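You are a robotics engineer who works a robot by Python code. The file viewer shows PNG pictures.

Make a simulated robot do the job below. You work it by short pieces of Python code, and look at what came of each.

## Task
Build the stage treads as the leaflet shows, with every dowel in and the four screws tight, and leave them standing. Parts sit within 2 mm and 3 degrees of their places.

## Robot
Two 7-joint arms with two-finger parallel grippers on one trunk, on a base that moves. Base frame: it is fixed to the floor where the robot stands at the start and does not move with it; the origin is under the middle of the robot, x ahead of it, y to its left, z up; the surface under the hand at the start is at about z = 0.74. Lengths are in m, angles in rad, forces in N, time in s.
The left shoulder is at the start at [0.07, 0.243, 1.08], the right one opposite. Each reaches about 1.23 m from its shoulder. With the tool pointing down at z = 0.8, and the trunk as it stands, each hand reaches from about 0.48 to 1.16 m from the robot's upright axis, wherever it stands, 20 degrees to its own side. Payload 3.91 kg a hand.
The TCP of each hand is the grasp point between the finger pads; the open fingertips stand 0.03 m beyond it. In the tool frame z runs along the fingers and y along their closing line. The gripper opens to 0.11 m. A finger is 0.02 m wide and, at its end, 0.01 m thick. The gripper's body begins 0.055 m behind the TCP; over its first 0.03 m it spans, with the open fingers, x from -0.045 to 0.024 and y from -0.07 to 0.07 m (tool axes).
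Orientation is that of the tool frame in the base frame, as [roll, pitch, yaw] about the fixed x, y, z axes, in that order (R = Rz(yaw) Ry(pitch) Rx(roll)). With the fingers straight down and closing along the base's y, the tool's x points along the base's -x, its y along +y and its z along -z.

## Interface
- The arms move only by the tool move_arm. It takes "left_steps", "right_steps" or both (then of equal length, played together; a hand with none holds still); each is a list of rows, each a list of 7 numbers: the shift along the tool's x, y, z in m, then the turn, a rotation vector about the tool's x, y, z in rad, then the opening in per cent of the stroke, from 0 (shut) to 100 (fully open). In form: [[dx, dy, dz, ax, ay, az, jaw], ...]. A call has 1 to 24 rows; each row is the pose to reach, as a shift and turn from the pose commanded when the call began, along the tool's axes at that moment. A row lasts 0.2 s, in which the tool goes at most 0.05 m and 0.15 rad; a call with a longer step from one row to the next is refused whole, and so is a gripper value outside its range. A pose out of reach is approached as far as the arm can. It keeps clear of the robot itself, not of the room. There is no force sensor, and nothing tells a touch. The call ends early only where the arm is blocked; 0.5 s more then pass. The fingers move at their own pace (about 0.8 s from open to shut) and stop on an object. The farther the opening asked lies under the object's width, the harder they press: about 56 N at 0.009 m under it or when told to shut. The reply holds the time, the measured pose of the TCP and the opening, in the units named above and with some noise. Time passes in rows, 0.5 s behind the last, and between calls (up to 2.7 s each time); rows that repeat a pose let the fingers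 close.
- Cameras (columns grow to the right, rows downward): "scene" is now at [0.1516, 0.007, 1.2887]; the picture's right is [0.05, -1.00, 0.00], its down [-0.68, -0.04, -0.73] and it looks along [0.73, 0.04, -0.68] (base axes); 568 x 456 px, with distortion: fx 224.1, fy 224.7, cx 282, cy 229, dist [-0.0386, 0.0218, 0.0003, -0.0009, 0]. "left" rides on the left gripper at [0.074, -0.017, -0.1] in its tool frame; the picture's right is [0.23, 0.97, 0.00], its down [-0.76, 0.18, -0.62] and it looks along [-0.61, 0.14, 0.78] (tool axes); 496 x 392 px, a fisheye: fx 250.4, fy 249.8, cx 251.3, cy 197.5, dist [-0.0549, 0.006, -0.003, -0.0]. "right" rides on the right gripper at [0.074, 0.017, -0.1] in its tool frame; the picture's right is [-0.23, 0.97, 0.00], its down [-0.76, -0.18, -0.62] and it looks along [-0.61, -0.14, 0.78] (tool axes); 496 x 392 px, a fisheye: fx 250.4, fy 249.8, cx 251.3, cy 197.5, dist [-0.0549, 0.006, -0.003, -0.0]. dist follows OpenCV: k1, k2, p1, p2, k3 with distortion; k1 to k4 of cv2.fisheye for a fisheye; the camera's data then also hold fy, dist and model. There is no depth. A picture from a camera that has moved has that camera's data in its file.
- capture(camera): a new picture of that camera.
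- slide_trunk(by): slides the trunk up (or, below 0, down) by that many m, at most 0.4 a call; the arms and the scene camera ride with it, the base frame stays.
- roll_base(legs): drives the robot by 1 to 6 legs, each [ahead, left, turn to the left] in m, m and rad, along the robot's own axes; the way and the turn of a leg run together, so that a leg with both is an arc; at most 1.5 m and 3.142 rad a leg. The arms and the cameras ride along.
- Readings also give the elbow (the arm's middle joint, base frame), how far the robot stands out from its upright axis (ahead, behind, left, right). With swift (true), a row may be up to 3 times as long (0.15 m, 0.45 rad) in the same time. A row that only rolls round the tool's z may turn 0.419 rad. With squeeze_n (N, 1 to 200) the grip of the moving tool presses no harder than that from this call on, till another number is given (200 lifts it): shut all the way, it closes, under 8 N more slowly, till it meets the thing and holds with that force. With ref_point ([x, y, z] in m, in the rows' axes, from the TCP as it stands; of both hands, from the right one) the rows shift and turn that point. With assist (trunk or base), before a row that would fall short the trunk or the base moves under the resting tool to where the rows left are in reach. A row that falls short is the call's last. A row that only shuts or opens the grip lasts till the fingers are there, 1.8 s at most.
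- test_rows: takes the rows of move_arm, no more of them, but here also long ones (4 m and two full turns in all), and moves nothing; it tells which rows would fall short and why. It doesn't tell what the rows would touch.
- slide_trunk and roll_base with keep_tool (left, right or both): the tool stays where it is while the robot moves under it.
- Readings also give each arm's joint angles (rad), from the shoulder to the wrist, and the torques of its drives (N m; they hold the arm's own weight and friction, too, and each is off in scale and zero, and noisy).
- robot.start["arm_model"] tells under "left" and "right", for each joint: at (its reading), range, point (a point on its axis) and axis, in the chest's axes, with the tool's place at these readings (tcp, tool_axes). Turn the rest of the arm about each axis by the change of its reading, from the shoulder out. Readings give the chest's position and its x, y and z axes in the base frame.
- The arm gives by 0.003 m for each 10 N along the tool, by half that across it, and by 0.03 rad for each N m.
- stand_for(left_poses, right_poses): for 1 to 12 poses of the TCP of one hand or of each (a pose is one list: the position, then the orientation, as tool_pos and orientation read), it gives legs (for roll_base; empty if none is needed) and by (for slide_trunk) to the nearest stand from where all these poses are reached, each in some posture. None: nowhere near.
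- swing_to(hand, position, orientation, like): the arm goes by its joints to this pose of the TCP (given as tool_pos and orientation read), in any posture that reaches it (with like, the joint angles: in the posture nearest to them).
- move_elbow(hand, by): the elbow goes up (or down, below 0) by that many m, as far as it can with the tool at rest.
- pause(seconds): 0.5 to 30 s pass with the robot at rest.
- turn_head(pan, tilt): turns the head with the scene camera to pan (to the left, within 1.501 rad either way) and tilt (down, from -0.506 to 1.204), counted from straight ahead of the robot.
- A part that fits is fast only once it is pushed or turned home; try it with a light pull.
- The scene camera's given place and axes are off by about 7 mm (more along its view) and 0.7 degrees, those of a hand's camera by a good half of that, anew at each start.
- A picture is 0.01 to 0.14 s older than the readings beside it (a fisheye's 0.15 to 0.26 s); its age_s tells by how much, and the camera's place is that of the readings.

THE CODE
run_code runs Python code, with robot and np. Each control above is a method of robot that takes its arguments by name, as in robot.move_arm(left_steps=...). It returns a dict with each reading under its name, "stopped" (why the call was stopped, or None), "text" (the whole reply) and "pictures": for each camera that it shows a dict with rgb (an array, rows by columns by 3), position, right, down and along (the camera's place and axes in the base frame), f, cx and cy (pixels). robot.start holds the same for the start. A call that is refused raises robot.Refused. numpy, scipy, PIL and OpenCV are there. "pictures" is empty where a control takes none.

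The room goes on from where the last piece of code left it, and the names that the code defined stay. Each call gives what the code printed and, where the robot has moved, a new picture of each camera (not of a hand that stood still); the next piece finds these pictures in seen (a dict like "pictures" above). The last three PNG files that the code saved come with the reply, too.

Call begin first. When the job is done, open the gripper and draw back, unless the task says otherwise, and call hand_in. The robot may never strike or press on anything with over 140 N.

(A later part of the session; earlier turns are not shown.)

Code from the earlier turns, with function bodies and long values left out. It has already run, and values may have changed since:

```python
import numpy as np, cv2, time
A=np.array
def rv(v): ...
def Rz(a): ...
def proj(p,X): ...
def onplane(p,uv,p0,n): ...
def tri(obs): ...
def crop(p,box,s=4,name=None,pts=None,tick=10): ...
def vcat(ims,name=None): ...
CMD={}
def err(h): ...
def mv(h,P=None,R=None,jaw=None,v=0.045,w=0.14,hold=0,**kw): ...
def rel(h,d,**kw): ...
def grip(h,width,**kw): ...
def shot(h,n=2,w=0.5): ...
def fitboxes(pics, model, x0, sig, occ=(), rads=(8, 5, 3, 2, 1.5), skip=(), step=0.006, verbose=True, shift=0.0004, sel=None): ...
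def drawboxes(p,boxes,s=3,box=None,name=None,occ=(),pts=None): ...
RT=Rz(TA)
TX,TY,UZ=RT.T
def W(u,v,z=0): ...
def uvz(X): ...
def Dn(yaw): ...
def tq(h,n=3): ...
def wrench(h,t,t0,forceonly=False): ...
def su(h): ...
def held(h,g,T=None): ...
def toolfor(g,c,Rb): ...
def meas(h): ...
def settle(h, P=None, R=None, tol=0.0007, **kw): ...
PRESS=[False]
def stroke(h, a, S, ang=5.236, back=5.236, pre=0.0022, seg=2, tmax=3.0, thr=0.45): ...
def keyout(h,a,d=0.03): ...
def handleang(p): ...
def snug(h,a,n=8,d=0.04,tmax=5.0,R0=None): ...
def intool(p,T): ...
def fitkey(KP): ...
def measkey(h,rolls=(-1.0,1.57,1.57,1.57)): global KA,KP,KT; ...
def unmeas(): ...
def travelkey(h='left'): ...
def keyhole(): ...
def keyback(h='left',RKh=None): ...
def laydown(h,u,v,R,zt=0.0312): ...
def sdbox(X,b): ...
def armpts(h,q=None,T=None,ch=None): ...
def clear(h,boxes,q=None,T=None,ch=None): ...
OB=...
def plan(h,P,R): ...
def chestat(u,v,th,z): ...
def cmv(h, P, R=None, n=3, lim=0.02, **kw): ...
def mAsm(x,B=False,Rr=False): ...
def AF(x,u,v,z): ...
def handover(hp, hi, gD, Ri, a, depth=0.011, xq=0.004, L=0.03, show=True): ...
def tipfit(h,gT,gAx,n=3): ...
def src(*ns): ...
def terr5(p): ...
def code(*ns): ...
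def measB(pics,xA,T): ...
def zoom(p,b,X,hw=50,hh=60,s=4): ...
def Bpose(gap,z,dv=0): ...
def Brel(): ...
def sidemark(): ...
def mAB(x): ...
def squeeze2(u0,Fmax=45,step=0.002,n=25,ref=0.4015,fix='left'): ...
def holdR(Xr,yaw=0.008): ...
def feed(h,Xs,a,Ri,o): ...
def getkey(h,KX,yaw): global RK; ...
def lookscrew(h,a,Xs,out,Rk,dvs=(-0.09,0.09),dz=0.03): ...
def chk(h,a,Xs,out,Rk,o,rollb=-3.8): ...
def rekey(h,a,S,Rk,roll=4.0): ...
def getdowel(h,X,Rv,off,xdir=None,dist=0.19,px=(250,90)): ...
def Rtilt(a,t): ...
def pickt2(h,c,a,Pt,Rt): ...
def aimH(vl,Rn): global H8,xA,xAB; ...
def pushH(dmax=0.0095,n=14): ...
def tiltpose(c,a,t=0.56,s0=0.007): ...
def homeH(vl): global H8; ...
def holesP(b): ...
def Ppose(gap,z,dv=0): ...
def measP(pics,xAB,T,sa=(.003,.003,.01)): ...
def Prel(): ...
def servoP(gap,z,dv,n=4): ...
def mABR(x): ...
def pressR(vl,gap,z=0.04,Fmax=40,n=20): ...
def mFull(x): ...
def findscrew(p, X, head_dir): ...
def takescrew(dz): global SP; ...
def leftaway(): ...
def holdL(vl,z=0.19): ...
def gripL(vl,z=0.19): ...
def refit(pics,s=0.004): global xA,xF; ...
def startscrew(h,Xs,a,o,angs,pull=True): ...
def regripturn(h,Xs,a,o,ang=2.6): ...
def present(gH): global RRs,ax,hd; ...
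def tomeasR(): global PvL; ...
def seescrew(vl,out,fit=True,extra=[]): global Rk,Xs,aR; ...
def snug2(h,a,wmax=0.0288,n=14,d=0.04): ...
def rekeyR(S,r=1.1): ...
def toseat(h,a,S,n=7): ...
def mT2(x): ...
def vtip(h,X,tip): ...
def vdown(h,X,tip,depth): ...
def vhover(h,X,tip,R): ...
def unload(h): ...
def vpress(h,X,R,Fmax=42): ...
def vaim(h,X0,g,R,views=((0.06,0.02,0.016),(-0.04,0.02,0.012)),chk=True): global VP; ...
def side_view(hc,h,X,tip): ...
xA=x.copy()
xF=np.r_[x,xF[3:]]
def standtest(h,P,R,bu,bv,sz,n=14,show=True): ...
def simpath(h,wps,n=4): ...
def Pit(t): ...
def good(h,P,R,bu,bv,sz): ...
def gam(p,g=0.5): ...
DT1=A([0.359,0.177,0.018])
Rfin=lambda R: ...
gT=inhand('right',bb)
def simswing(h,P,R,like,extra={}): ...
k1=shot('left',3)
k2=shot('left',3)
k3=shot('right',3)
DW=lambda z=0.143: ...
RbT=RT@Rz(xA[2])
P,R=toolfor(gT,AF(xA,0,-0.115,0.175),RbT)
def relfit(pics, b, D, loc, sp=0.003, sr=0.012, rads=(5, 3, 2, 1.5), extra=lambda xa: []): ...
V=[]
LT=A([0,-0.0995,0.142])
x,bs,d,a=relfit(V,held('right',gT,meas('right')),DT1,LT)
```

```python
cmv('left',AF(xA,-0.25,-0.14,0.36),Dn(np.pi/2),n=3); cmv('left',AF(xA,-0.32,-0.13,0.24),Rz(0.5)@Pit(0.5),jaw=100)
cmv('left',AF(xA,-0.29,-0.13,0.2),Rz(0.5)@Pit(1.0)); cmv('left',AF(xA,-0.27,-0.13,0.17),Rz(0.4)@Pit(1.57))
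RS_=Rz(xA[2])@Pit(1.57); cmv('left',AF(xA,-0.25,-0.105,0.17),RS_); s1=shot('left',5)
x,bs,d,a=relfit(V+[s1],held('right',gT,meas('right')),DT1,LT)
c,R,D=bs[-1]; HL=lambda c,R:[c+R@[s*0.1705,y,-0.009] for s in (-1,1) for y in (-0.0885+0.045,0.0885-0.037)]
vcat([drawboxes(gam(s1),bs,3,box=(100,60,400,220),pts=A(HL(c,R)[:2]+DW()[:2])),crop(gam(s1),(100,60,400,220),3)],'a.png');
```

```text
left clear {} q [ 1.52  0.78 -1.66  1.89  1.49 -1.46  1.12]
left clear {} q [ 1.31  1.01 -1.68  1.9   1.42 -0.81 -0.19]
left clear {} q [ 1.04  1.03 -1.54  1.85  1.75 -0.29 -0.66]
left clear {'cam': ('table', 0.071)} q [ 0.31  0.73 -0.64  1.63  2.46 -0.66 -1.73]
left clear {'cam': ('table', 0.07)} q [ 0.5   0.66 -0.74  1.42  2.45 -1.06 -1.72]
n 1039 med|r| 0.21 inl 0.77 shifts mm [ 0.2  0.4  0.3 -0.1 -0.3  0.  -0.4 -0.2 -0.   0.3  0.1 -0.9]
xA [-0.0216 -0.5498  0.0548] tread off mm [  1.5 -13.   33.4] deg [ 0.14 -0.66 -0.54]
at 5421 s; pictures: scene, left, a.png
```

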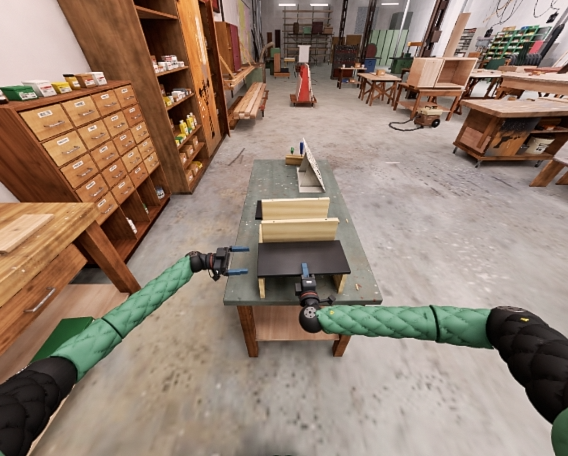

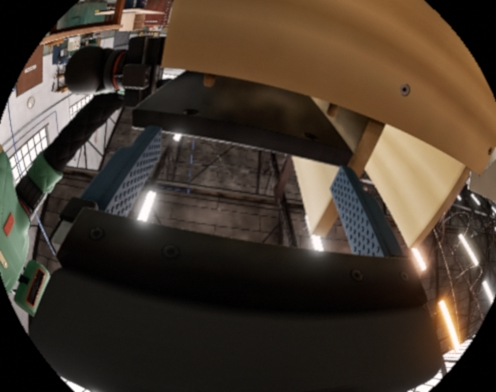

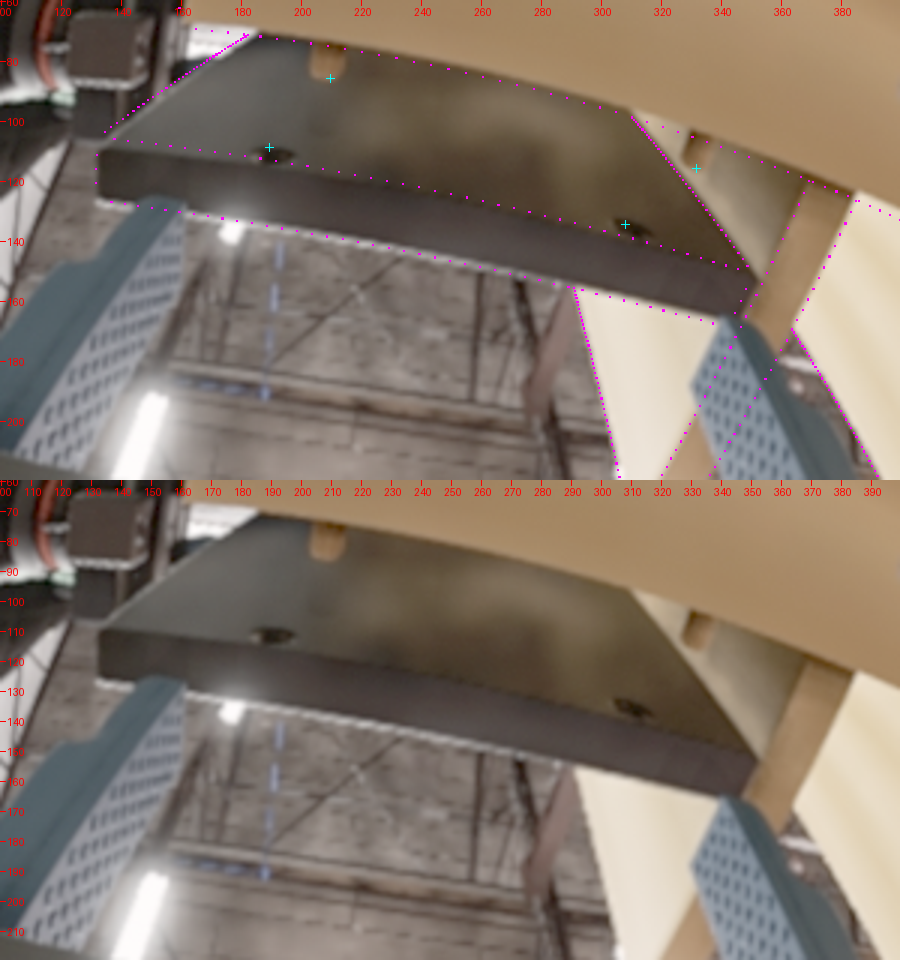

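```python
Ra=RT@Rz(xA[2]); loc=lambda X:((np.ravel(X)-AF(xA,0,0,0))@Ra)
def side_pts(p,uvs,u=-0.1705): return [loc(onplane(p,uv,AF(xA,u,0,0),Ra[:,0])) for uv in uvs]
for q in side_pts(s1,[(190,111.2),(310.5,135.7),(208.3,84.5),(332,115.3)]): print(q.round(4))
def movepart(h,g,dloc,ang=(0,0,0),v=0.005):
    c,R,D=held(h,g); P,Rt=toolfor(g,c+Ra@A(dloc),rv(Ra@A(ang,float))@R); mv(h,P,Rt,v=v,hold=1)
movepart('right',gT,[-0.0014,0.009,-0.017],[0,0.002,0.009]); su('right')
s2=shot('left',5); crop(gam(s2),(160,60,370,150),5).save('a.png')
```

```text
[-0.1705 -0.1544  0.1659]
[-0.1705 -0.0586  0.1644]
[-0.1705 -0.1441  0.1423]
[-0.1705 -0.0479  0.1425]
right uvz [-0.0137 -0.7265  0.1584] err mm [-1.4  0.5  0.1] deg [ 0.5  -0.21 -0.19] w 0.0180 q [ 0.81  0.67 -1.64  1.88 -0.86 -1.3   0.3 ]
at 5423 s; pictures: scene, right, a.png
```

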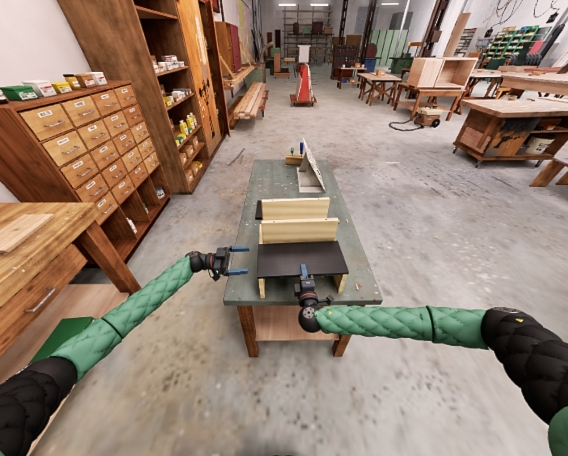

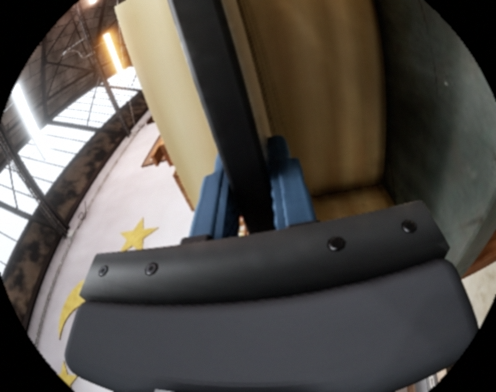

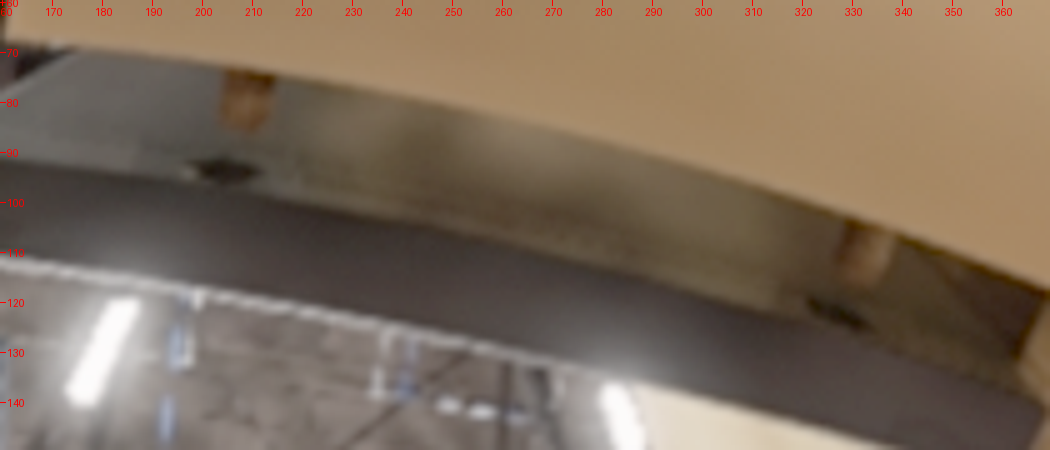

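```python
for q in side_pts(s2,[(204.5,93.5),(327,122.3),(208.3,84.5),(332,115.3)]): print(q.round(4))
cmv('left',AF(xA,-0.235,-0.2,0.17),Rz(xA[2]+0.9)@Pit(1.57)); s3=shot('left',5)
crop(gam(s3),np.r_[proj(s3,DW()[0])[0]-[50,25],proj(s3,DW()[0])[0]+[110,50]],6,pts=proj(s3,DW()[:2])).save('a.png')
```

```text
[-0.1705 -0.1456  0.15  ]
[-0.1705 -0.0494  0.1498]
[-0.1705 -0.1441  0.1425]
[-0.1705 -0.0476  0.1429]
left clear {} q [ 0.04  0.66 -0.58  1.95  2.3   0.07 -1.74]
at 5427 s; pictures: scene, left, a.png
```

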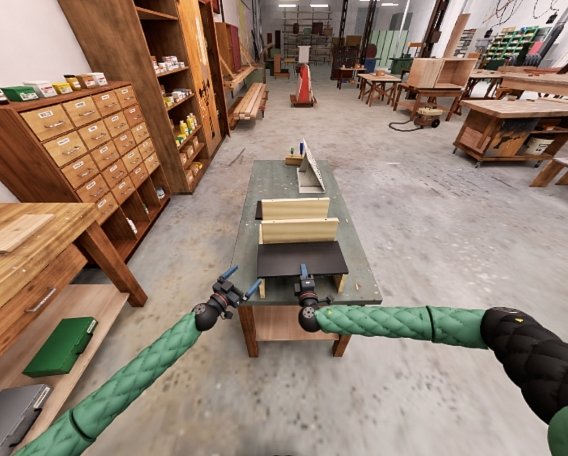

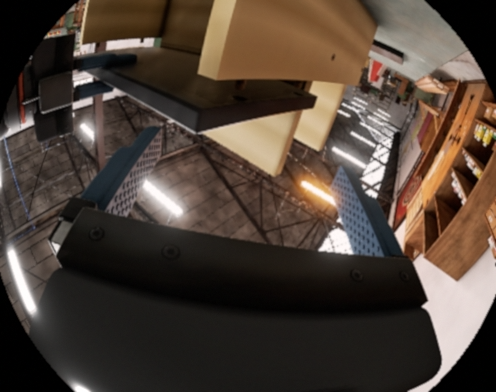

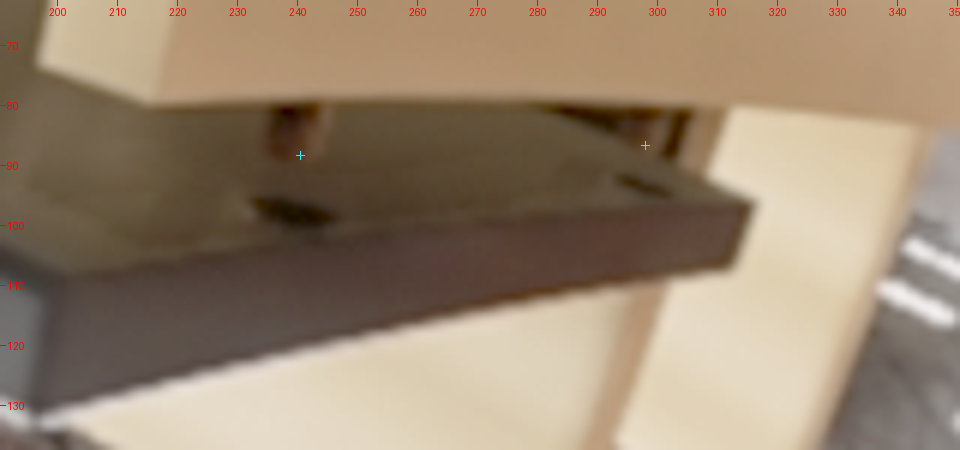

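```python
for nm,a_,b_ in (('hole f',(204.5,93.5),(239.3,97.7)),('dowel f',(208.3,84.5),(239.6,87.3)),('hole r',(327,122.3),(297.6,93.2)),('dowel r',(332,115.3),(297.5,86))):
    X,e=tri([(s2,a_),(s3,b_)]); print(nm,loc(X).round(4),np.round(e,1).ravel())
cmv('left',AF(xA,-0.27,-0.15,0.2),Rz(0.5)@Pit(1.3)); cmv('left',AF(xA,-0.32,-0.13,0.24),Rz(0.5)@Pit(0.5),jaw=0)
V=[]
cmv('left',AF(xA,-0.22,-0.11,0.27),Dn(np.pi/2)); V.append(shot('left',3))
cmv('left',AF(xA,-0.2,-0.13,0.35),Dn(np.pi/2),n=1)
cmv('left',AF(xA,-0.05,-0.09,0.35),Dn(np.pi/2),n=2); V.append(shot('left',3))
cmv('left',AF(xA,0.22,-0.11,0.35),Dn(np.pi/2),n=3); V.append(shot('left',3))
x,bs,d,a=relfit(V,held('right',gT,meas('right')),DT1,LT,sr=0.005)
vcat([drawboxes(p,bs,2) for p in V],'a.png'); su('right')
```

```text
hole f [-0.1731 -0.1453  0.1494] [-0.1  0.3  0.  -0.3]
dowel f [-0.1702 -0.1441  0.1423] [ 0.1 -0.3 -0.   0.3]
hole r [-0.1733 -0.0506  0.1492] [-0.1  0.3  0.  -0.2]
dowel r [-0.1691 -0.047   0.1429] [ 0.1 -0.3 -0.   0.3]
left clear {} q [ 0.66  0.99 -1.15  1.84  2.41 -0.25 -1.46]
left clear {} q [ 1.6   0.96 -2.05  1.9   1.51 -0.63 -0.16]
left clear {'body': ('A', 0.071)} q [ 1.69  0.63 -2.05  1.76  1.58 -1.14  1.12]
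left clear {} q [ 1.79  0.63 -2.02  1.84  1.66 -1.22  1.16]
left clear {} q [ 1.73  0.36 -1.96  1.61  1.71 -1.24  1.2 ]
left clear {} q [ 1.67 -0.1  -1.89  1.2   1.78 -1.3   1.26]
n 762 med|r| 0.16 inl 0.82 shifts mm [-0.1  0.7  0.2 -0.2  0.1  0.   0.2 -0.8 -0.4]
xA [-0.0215 -0.5496  0.0563] tread off mm [-1.2 -4.1 20.3] deg [ 0.6  -0.19 -0.05]
right uvz [-0.0117 -0.7264  0.1595] err mm [0.6 0.6 1.2] deg [ 0.49 -0.1  -0.19] w 0.0180 q [ 0.82  0.67 -1.64  1.89 -0.85 -1.31  0.29]
at 5449 s; pictures: scene, left, a.png
```

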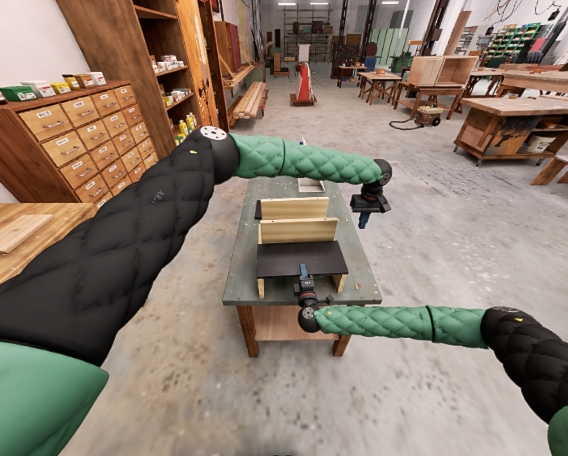

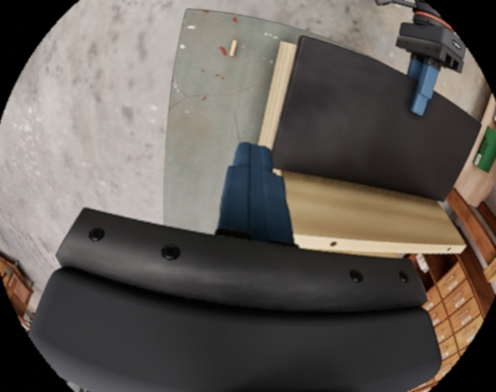

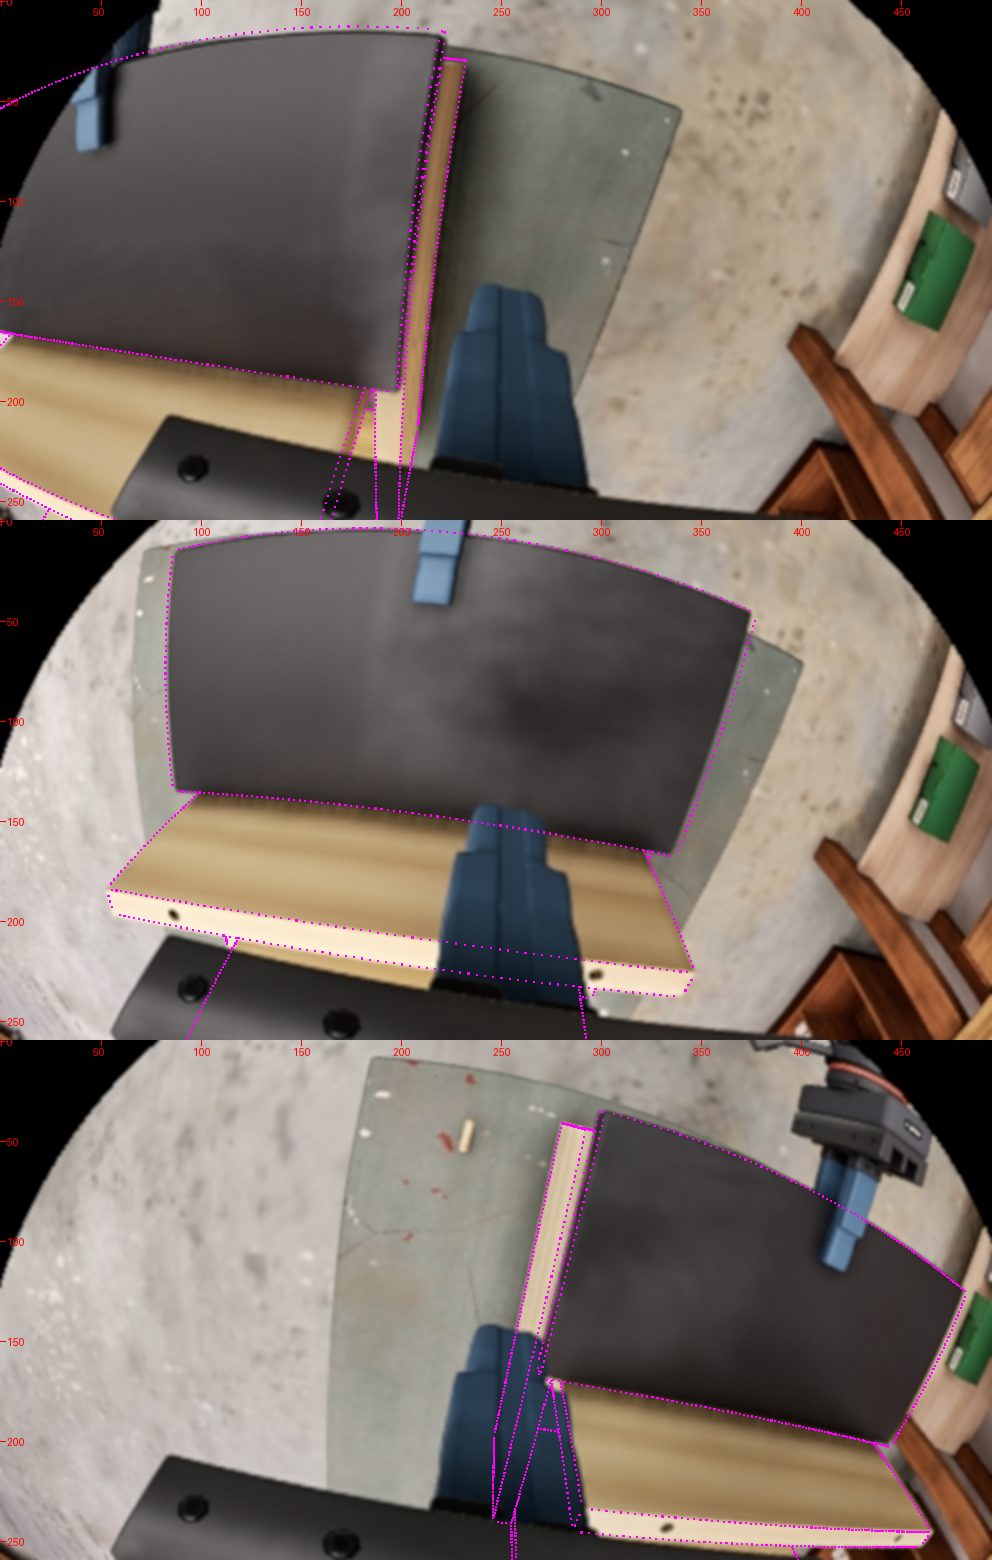

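```python
cmv('left',AF(xA,0.28,-0.11,0.35),Dn(np.pi/2),n=1)
def partoff(h,g,L,n=3):
    from scipy.spatial.transform import Rotation as Ro_
    c,R,D=held(h,g,meas(h)); return ((c-AF(xA,*L))@Ra*1000), np.degrees(Ro_.from_matrix(Ra.T@R).as_rotvec())
o0,a0=partoff('right',gT,LT); print('start',o0.round(1),a0.round(2))
movepart('right',gT,[0.0020,0.0016,-0.002],[-0.004,0,0]); t0=tq('right',2); PRESS[0]=True
tgt=o0[:2]+A([2.0,1.6])
for i in range(12):
    o,a=partoff('right',gT,LT); e=(tgt-o[:2])/1000*(0.7 if o[2]>o0[2]-5.5 else 0)
    movepart('right',gT,[e[0],e[1],-0.0015],v=0.003); Wn=wrench('right',tq('right',1),t0,True); o,a=partoff('right',gT,LT)
    print((o-np.r_[tgt,o0[2]-16.5]).round(1),a.round(2),'F',(Wn[:3]@Ra).round(1))
    if Wn[2]>12: break
q=shot('left',4); crop(q,np.r_[proj(q,AF(xA,0.18,-0.1,0.135))[0]-[40,80],proj(q,AF(xA,0.18,-0.1,0.135))[0]+[40,80]],5).save('a.png')
```

```text
left clear {} q [ 1.64 -0.22 -1.88  1.04  1.79 -1.33  1.22]
start [ 0.6 -6.4 16.4] [0.42 0.01 0.29]
[-0.7 -0.  12.7] [-0.19 -0.07  0.3 ] F [-0.2 -0.9  0.3]
[-0.7 -0.8 11. ] [-0.17 -0.08  0.26] F [ 0.6  0.2 -0.3]
[0.1 0.4 9.9] [-0.16 -0.09  0.3 ] F [-1.3  0.9  0.1]
[-0.8  0.5  7.8] [-0.04  0.06  0.57] F [-0.9  1.   0.9]
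[0.1 0.4 6.1] [0.18 0.38 0.49] F [-1.6  1.2  2.7]
[-0.6  0.5  6. ] [0.2  0.79 0.68] F [-2.   0.   4.6]
[0.3 1.1 4.9] [0.41 0.83 0.51] F [-0.3  0.2  8.7]
[0.5 1.  4.6] [0.42 0.83 0.52] F [ 0.8 -1.4 12.8]
at 5461 s; pictures: scene, right, left, a.png
```

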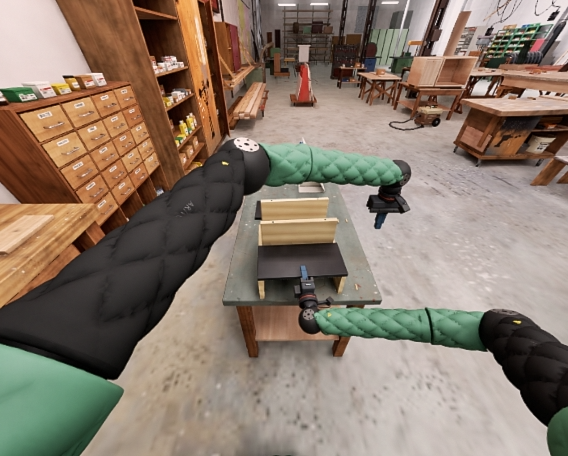

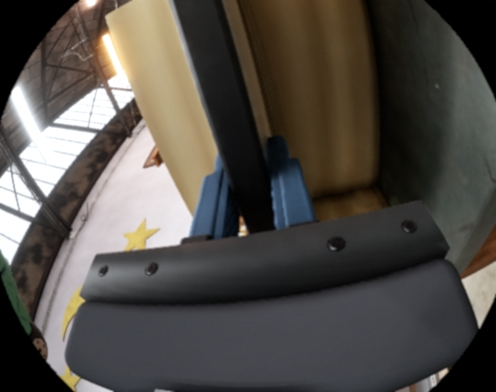

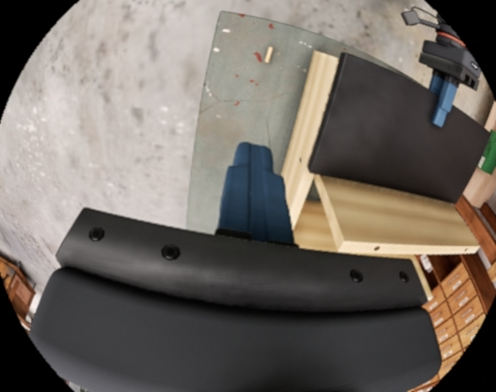

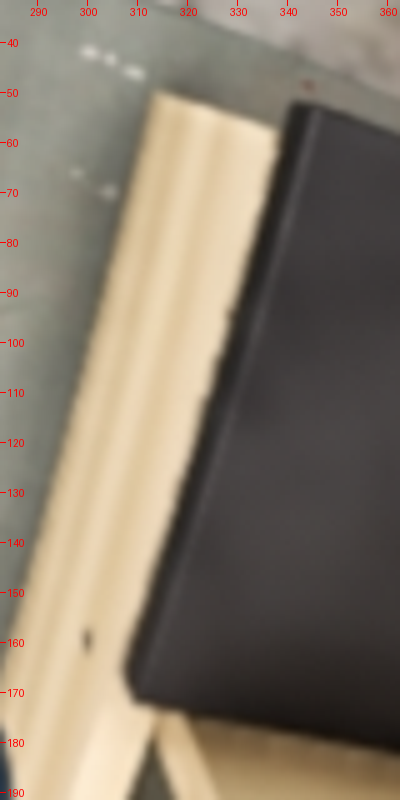

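```python
PRESS[0]=False
cmv('left',AF(xA,-0.25,-0.14,0.36),Dn(np.pi/2),n=4); cmv('left',AF(xA,-0.32,-0.13,0.24),Rz(0.5)@Pit(0.5),jaw=100)
cmv('left',AF(xA,-0.29,-0.13,0.21),Rz(0.5)@Pit(1.0)); cmv('left',AF(xA,-0.27,-0.13,0.2),Rz(0.4)@Pit(1.57))
cmv('left',AF(xA,-0.25,-0.105,0.205),RS_); s1=shot('left',5)
def gapview(p,u,vs,z0,s=5,w=(110,30)):
    c=proj(p,AF(xA,u,np.mean(vs),z0+0.005))[0]
    return crop(gam(p),np.r_[c-w,c+w],s,pts=proj(p,[AF(xA,u,v+0.012,z0+z) for v in vs for z in (0,0.005,0.01)]))
gapview(s1,-0.1795,(-0.143,-0.048),0.133).save('a.png')
```

```text
left clear {} q [ 1.8   0.72 -2.02  1.89  1.64 -1.23  1.12]
left clear {} q [ 1.59  0.96 -2.04  1.9   1.5  -0.64 -0.15]
left clear {} q [ 1.22  1.03 -1.75  1.85  1.9  -0.21 -0.74]
left clear {} q [ 0.36  0.78 -0.7   1.68  2.52 -0.61 -1.74]
left clear {} q [ 0.52  0.69 -0.75  1.48  2.46 -1.03 -1.67]
at 5479 s; pictures: scene, left, a.png
```

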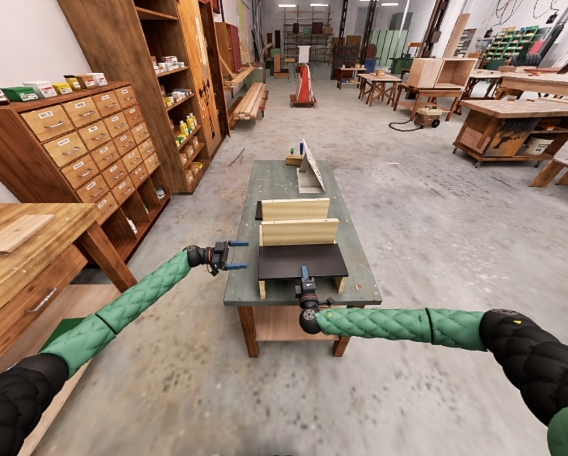

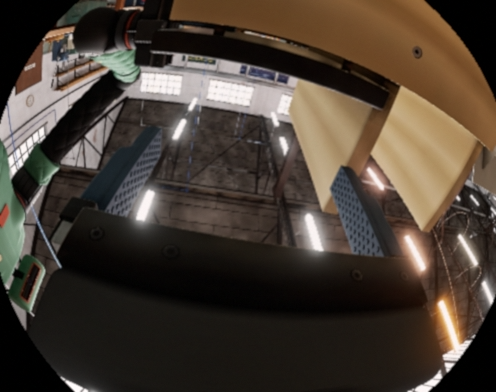

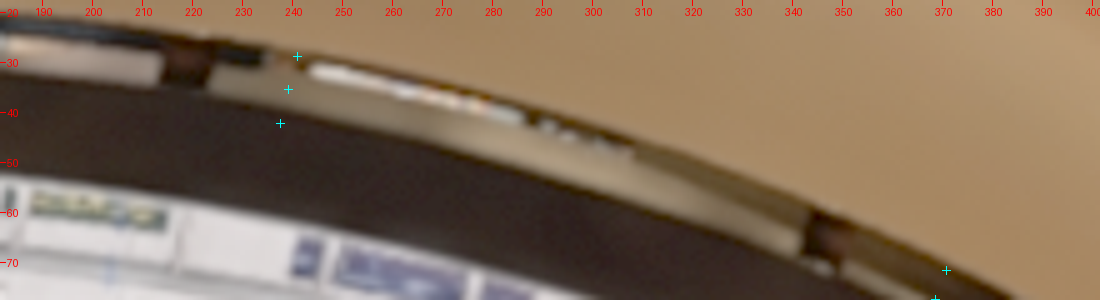

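```python
unload('right'); rel('right',UZ*0.0005); grip('right',0.05); rel('right',-CMD['right'][1][:,2]*0.09,v=0.012)
OB['T']=(AF(xA,0,-0.0995,0.147),Ra.copy(),DT1)
cmv('right',AF(xA,0.1,-0.30,0.3),n=2)
cmv('left',AF(xA,-0.29,-0.13,0.22),Rz(0.5)@Pit(1.0)); cmv('left',AF(xA,-0.3,-0.13,0.25),Rz(0.6)@Pit(0.4),jaw=0)
DA=Rz(xA[2])@Dn(np.pi/2)
cmv('left',AF(xA,-0.165,-0.0955,0.22),DA)
simpath('right',[(AF(xA,0.15,-0.26,0.3),Rz(np.pi/2+0.3)@Pit(1.4)),(AF(xA,0.18,-0.2,0.3),Rz(np.pi/2+0.2)@Pit(0.7)),(AF(xA,0.165,-0.0955,0.22),DA)])
```

```text
right clear {} q [ 0.84  1.   -1.64  2.33 -0.83 -1.36  0.2 ]
left clear {} q [ 0.86  1.02 -1.27  1.86  1.63 -0.42 -0.6 ]
left clear {} q [ 1.12  0.96 -1.4   1.91  1.26 -1.05 -0.02]
left clear {'wrist': ('A', 0.061), 'body': ('A', 0.04)} q [ 1.16  0.57 -1.42  1.65  1.22 -1.52  1.12]
[ 0.69  1.15 -1.31  2.28 -0.57 -0.83  1.67] e 0.0000 ('body', ('T', 0.178)) elb [ 0.63 -1.21  0.45]
[ 1.1   1.09 -1.44  2.17  0.62 -1.05  1.08] e 0.0000 ('body', ('T', 0.183)) elb [ 0.61 -1.12  0.51]
[ 1.22  0.76 -1.5   1.61  1.31 -1.42  0.8 ] e 0.0000 ('body', ('A', 0.041)) elb [ 0.5  -0.98  0.5 ]
at 5496 s; pictures: scene, right, left
```

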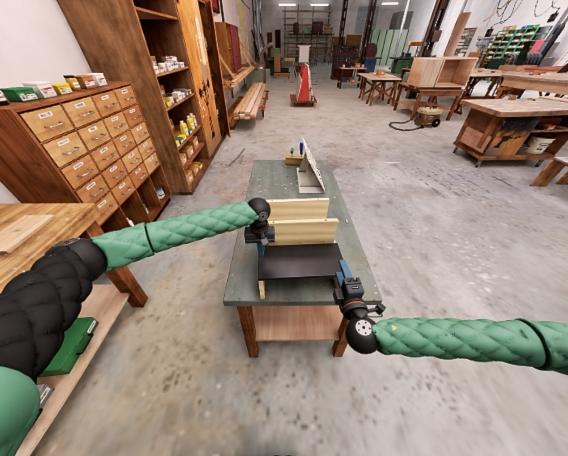

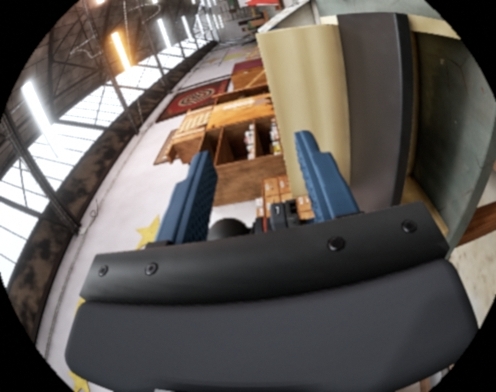

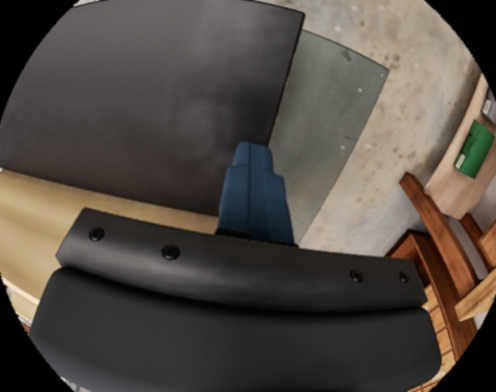

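```python
cmv('right',AF(xA,0.15,-0.26,0.3),Rz(np.pi/2+0.3)@Pit(1.4),jaw=0); cmv('right',AF(xA,0.18,-0.2,0.3),Rz(np.pi/2+0.2)@Pit(0.7)); cmv('right',AF(xA,0.165,-0.0955,0.22),DA)
def press2(hs,ztop,Fmax=42,n=24,step=0.002):
    t0={h:tq(h,2) for h in hs}; PRESS[0]=True; done={h:False for h in hs}; log={h:[] for h in hs}
    try:
        for i in range(n):
            for h in hs:
                if done[h]: continue
                rel(h,-UZ*step,v=0.004,hold=0); F=wrench(h,tq(h,1),t0[h],True)[:3]; g=(uvz(meas(h)[0])[2]-0.03-ztop)*1000
                log[h].append('%.1f/%.0f'%(g,F[2]))
                if F[2]>Fmax or err(h)[0]@UZ>22: done[h]=True
            if all(done.values()): break
    finally:
        for h in hs: print(h,'gap/F',' '.join(log[h]))
    for h in hs: su(h)
    for h in hs:
        PRESS[0]=True; e=meas(h)[0]-CMD[h][0]; rel(h,UZ*(e@UZ+0.012),v=0.005,hold=1)
    PRESS[0]=False
settle('left',AF(xA,-0.165,-0.0955,0.192),DA,v=0.008); settle('right',AF(xA,0.165,-0.0955,0.190),DA,v=0.008)
press2(('left','right'),0.151)
```

```text
right clear {} q [ 0.67  1.16 -1.31  2.29 -0.63 -0.84  1.7 ]
right clear {} q [ 1.1   1.11 -1.44  2.2   0.58 -1.04  1.1 ]
right clear {'wrist': ('A', 0.067), 'body': ('A', 0.042)} q [ 1.21  0.78 -1.47  1.66  1.28 -1.41  0.82]
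left gap/F 8.4/-1 7.9/2 7.6/7 7.3/11 7.2/14 6.5/22 5.9/24 5.4/29 5.0/33 4.2/36 3.8/37 3.4/40 2.1/46
right gap/F 8.0/-0 5.1/1 4.2/-0 2.3/3 2.2/7 2.1/11 1.5/16 0.8/19 0.4/22 -0.2/21 0.1/27 -0.6/29 -1.0/33 -1.5/36 -1.5/42
left uvz [-0.1789 -0.654   0.1832] err mm [ 2.  -0.8 17.2] deg [ 0.04  0.27 -0.21] w 0.0000 q [ 1.13  0.55 -1.44  1.58  1.19 -1.47  1.09]
right uvz [ 0.1494 -0.6361  0.179 ] err mm [ 0.8 -1.  19. ] deg [0.04 0.27 0.02] w 0.0000 q [ 1.18  0.75 -1.5   1.57  1.28 -1.37  0.78]
at 5546 s; pictures: scene, right, left
```

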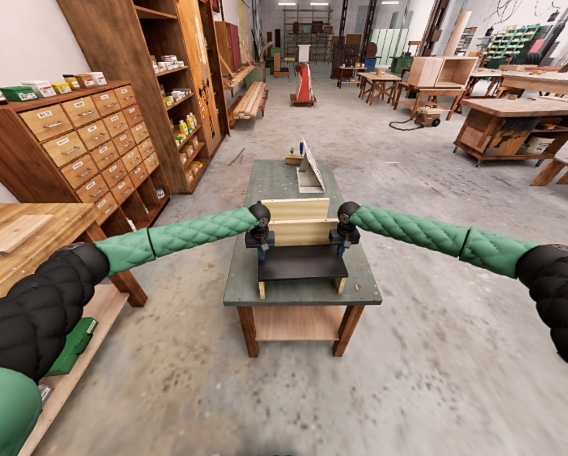

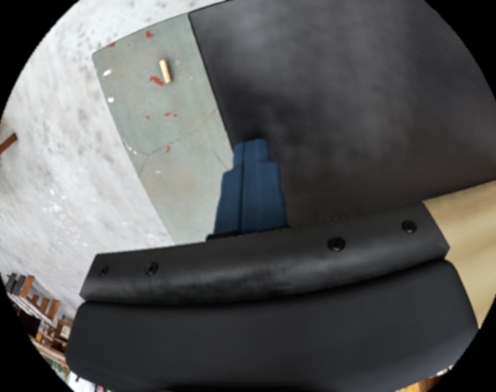

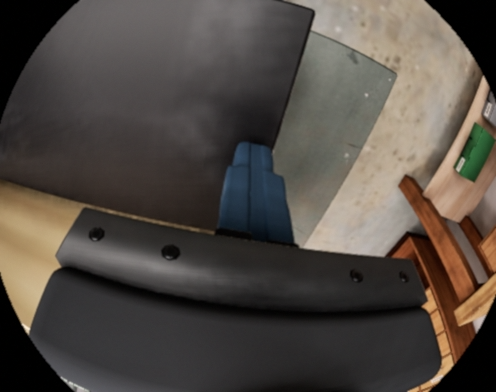

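```python
for vv in (-0.07,-0.143,-0.07):
    for h,s in (('left',-1),('right',1)):
        mv(h,AF(xA,s*0.165,vv,0.196),DA,v=0.015); settle(h,AF(xA,s*0.165,vv,0.186),DA,v=0.008); print(clear(h,OB)['body'],end=' ')
    print('v',vv); press2(('left','right'),0.151,Fmax=41,step=0.0025)
```

```text
('A', 0.015) ('A', 0.014) v -0.07
left gap/F 2.9/1 2.1/6 2.1/10 2.1/20 2.0/24 2.0/29 2.0/34 1.9/41 1.9/46
right gap/F 3.5/-0 0.8/-0 -1.3/2 -1.3/9 -1.3/12 -1.2/19 -1.2/23 -1.2/29 -0.3/33 -0.3/39 -0.4/48
left uvz [-0.1817 -0.6282  0.1823] err mm [ 0.6 -0.5 18.8] deg [0.11 0.1  0.08] w 0.0000 q [ 1.14  0.52 -1.43  1.52  1.2  -1.46  1.05]
right uvz [ 0.1465 -0.6087  0.1797] err mm [-0.7  0.9 21.2] deg [-0.02  0.38  0.19] w 0.0000 q [ 1.19  0.71 -1.5   1.5   1.3  -1.36  0.74]
('T', 0.086) ('T', 0.084) v -0.143
left gap/F 3.5/1 2.1/4 2.5/11 2.5/18 2.0/19 1.9/29 1.9/35 1.9/43
right gap/F 1.6/-1 0.4/0 -1.2/2 -1.2/9 -1.1/13 -1.2/18 -1.3/25 -1.3/28 -1.3/36 -1.3/43
left uvz [-0.1767 -0.7009  0.1836] err mm [ 1.7 -0.3 17.6] deg [-0.01  0.26  0.08] w 0.0000 q [ 1.11  0.59 -1.45  1.7   1.17 -1.48  1.17]
right uvz [ 0.1519 -0.6823  0.18  ] err mm [ 0.7  0.2 19. ] deg [ 0.04  0.27 -0.32] w 0.0000 q [ 1.16  0.81 -1.51  1.7   1.25 -1.37  0.86]
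('A', 0.015) ('A', 0.014) v -0.07
left gap/F 1.8/1 2.0/6 1.9/12 1.9/16 1.7/26 1.6/27 1.6/36 1.5/42
right gap/F 1.6/-1 -0.6/-1 -1.3/2 -1.4/11 -1.4/15 -1.4/21 -1.4/27 -0.9/31 -0.9/36 -1.0/42
left uvz [-0.182  -0.628   0.1834] err mm [ 0.3 -0.3 17.4] deg [-0.02  0.38  0.19] w 0.0000 q [ 1.14  0.53 -1.44  1.52  1.2  -1.47  1.05]
right uvz [ 0.1469 -0.6103  0.1801] err mm [-0.3 -0.7 19.1] deg [ 0.11  0.1  -0.32] w 0.0000 q [ 1.18  0.71 -1.5   1.5   1.29 -1.37  0.75]
at 5646 s; pictures: scene, right, left
```

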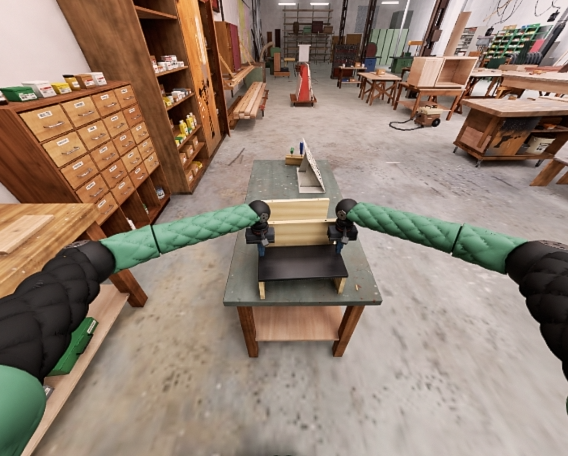

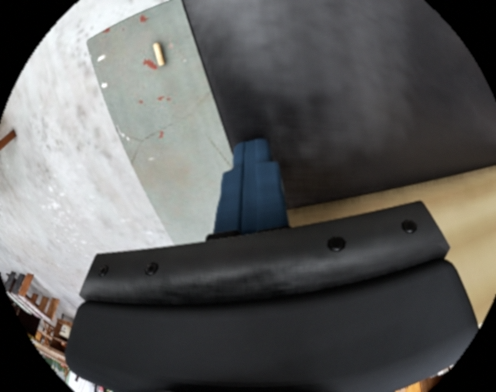

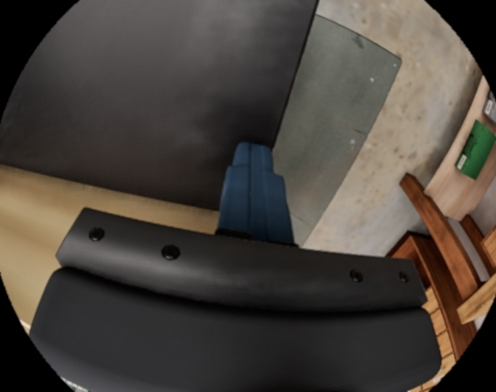

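```python
cmv('left',AF(xA,-0.2,-0.11,0.22),DA,n=1); cmv('right',AF(xA,0.2,-0.11,0.22),DA,n=1)
cmv('left',AF(xA,-0.3,-0.13,0.25),Rz(0.6)@Pit(0.4),jaw=100); cmv('left',AF(xA,-0.29,-0.13,0.21),Rz(0.5)@Pit(1.0)); cmv('left',AF(xA,-0.27,-0.13,0.2),Rz(0.4)@Pit(1.57))
cmv('left',AF(xA,-0.225,-0.105,0.207),RS_); s1=shot('left',5)
cmv('right',AF(xA,0.3,-0.13,0.25),Rz(np.pi-0.6)@Pit(0.4),jaw=100); cmv('right',AF(xA,0.29,-0.13,0.21),Rz(np.pi-0.5)@Pit(1.0)); cmv('right',AF(xA,0.27,-0.13,0.2),Rz(np.pi-0.4)@Pit(1.57))
RS2=Rz(np.pi)@RS_; cmv('right',AF(xA,0.225,-0.105,0.207),RS2); s2=shot('right',5)
def gapview(p,u,vs,z0,s=4,w=(130,40)):
    c=proj(p,AF(xA,u,np.mean(vs),z0+0.005))[0]
    return crop(gam(p),np.r_[c-w,c+w],s,pts=proj(p,[AF(xA,u,v+0.012,z0+z) for v in vs for z in (0,0.018)]))
vcat([gapview(s1,-0.1795,(-0.143,-0.048),0.133),gapview(s2,0.1795,(-0.143,-0.048),0.133)],'a.png');
```

```text
left clear {'body': ('A', 0.057)} q [ 1.15  0.64 -1.42  1.71  1.22 -1.51  1.12]
right clear {'body': ('A', 0.057)} q [ 1.21  0.84 -1.48  1.68  1.3  -1.4   0.8 ]
left clear {} q [ 1.13  0.96 -1.42  1.92  1.27 -1.05 -0.01]
left clear {} q [ 0.86  1.02 -1.29  1.86  1.63 -0.4  -0.61]
left clear {} q [ 0.31  0.75 -0.63  1.68  2.43 -0.64 -1.67]
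left clear {} q [ 0.51  0.66 -0.74  1.49  2.42 -1.01 -1.65]
right clear {} q [ 1.14  1.1  -1.41  1.76  1.47 -1.   -0.36]
right clear {} q [ 0.78  1.12 -1.15  1.67  2.14 -0.58 -1.17]
right clear {} q [ 0.31  0.82 -0.5   1.49  2.54 -0.91 -1.74]
right clear {} q [ 0.54  0.69 -0.6   1.25  2.43 -1.41 -1.68]
at 5672 s; pictures: scene, right, left, a.png
```

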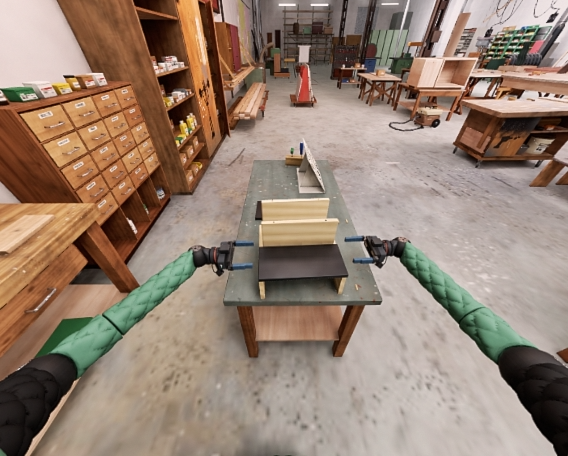

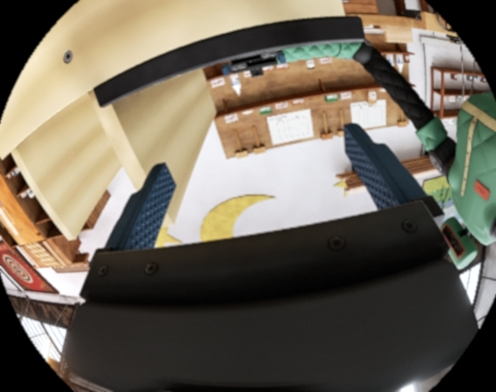

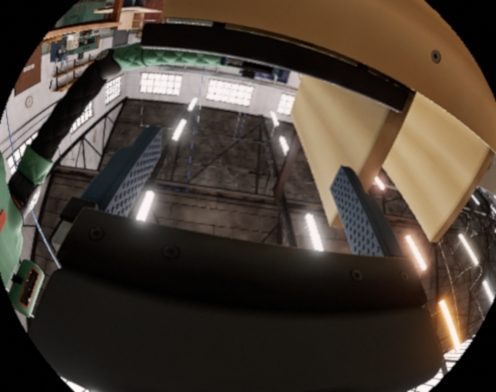

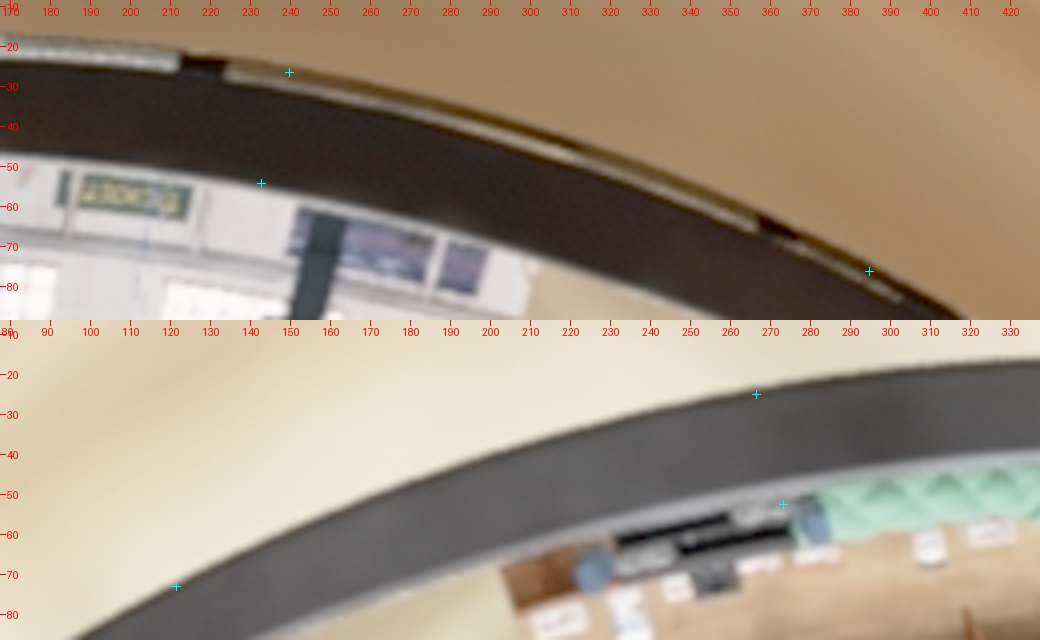

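```python
cmv('right',AF(xA,0.29,-0.13,0.22),Rz(np.pi-0.5)@Pit(1.0),jaw=0); cmv('right',AF(xA,0.27,-0.14,0.27),Rz(np.pi-0.6)@Pit(0.4)); cmv('right',AF(xA,0.15,-0.12,0.25),DA)
OB['T']=(AF(xA,0,-0.0995,0.143),Ra.copy(),DT1)
cmv('right',AF(xA,-0.105,-0.0955,0.21),DA,n=4)
RPl=Rz(xA[2])@Pit(1.57-0.06)
mv('left',AF(xA,-0.23,-0.0955,0.18),RPl,jaw=0); cmv('left',AF(xA,-0.19,-0.0955,0.178),RPl,n=1); settle('left',AF(xA,-0.19,-0.0955,0.169),RPl,v=0.006); settle('right',AF(xA,-0.105,-0.0955,0.186),DA,v=0.008)
print(clear('right',OB),clear('left',OB))
```

```text
right clear {} q [ 0.54  1.05 -0.79  1.68  1.92 -0.72 -1.03]
right clear {} q [ 0.89  1.05 -1.05  1.82  1.35 -1.17 -0.31]
right clear {'body': ('A', 0.068)} q [ 0.98  0.75 -1.13  1.73  1.15 -1.64  0.81]
right clear {'wrist': ('A', 0.055), 'body': ('A', 0.04)} q [ 1.01  0.35 -1.22  1.54  1.03 -1.66  1.01]
left clear {'body': ('T', 0.066)} q [ 0.55  0.62 -0.81  1.44  2.36 -0.97 -1.64]
{'upper': ('T', 0.251), 'fore': ('A', 0.085), 'wrist': ('A', 0.043), 'body': ('A', 0.04), 'cam': ('T', 0.116)} {'upper': ('bench', 0.43), 'fore': ('table', 0.143), 'wrist': ('T', 0.095), 'body': ('T', 0.067), 'cam': ('table', 0.072)}
at 5697 s; pictures: scene, right, left
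```

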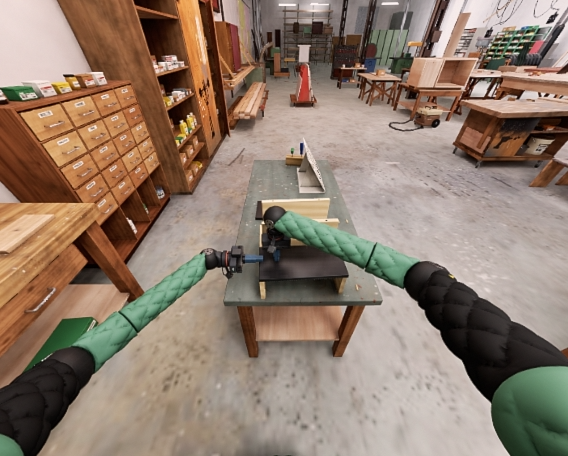

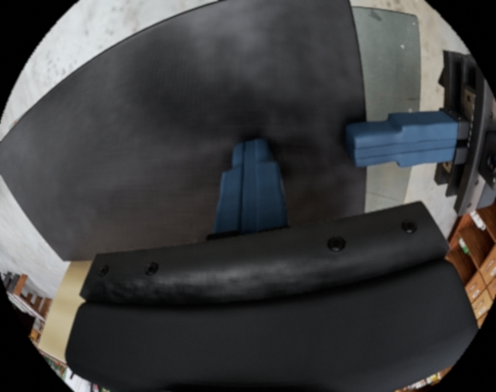

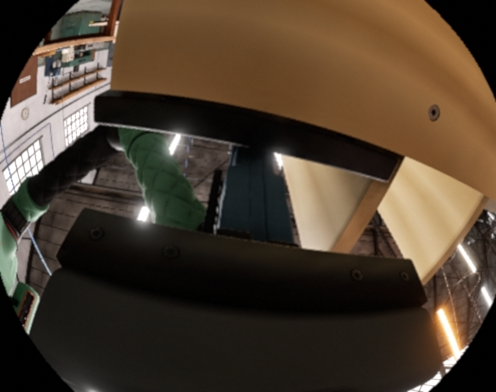

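```python
press2(('left','right'),0.151,Fmax=39,step=0.0025)
cmv('right',AF(xA,-0.08,-0.12,0.24),DA,n=1); mv('left',AF(xA,-0.225,-0.105,0.207),RS_,jaw=100); s1=shot('left',5)
gapview(s1,-0.1795,(-0.143,-0.048),0.133).save('a.png')
```

```text
left gap/F -15.3/-1 -15.8/6 -15.5/9 -16.2/17 -16.6/25 -17.4/33 -16.7/36 -17.7/41
right gap/F 2.6/0 1.7/3 1.6/7 1.6/12 1.5/18 1.2/24 1.2/27 1.0/30 0.1/35 -0.7/41
left uvz [-0.2067 -0.6544  0.1611] err mm [-0.8  0.2 12.1] deg [ 0.62 -2.12  0.42] w 0.0001 q [ 0.54  0.58 -0.79  1.38  2.39 -1.   -1.7 ]
right uvz [-0.1205 -0.6497  0.1804] err mm [ 0.5  0.2 19.4] deg [ 0.23 -0.02 -0.15] w 0.0000 q [ 0.99  0.34 -1.24  1.48  1.01 -1.62  0.98]
right clear {'body': ('A', 0.066)} q [ 1.02  0.42 -1.21  1.65  1.06 -1.71  1.04]
at 5724 s; pictures: scene, right, left, a.png
```

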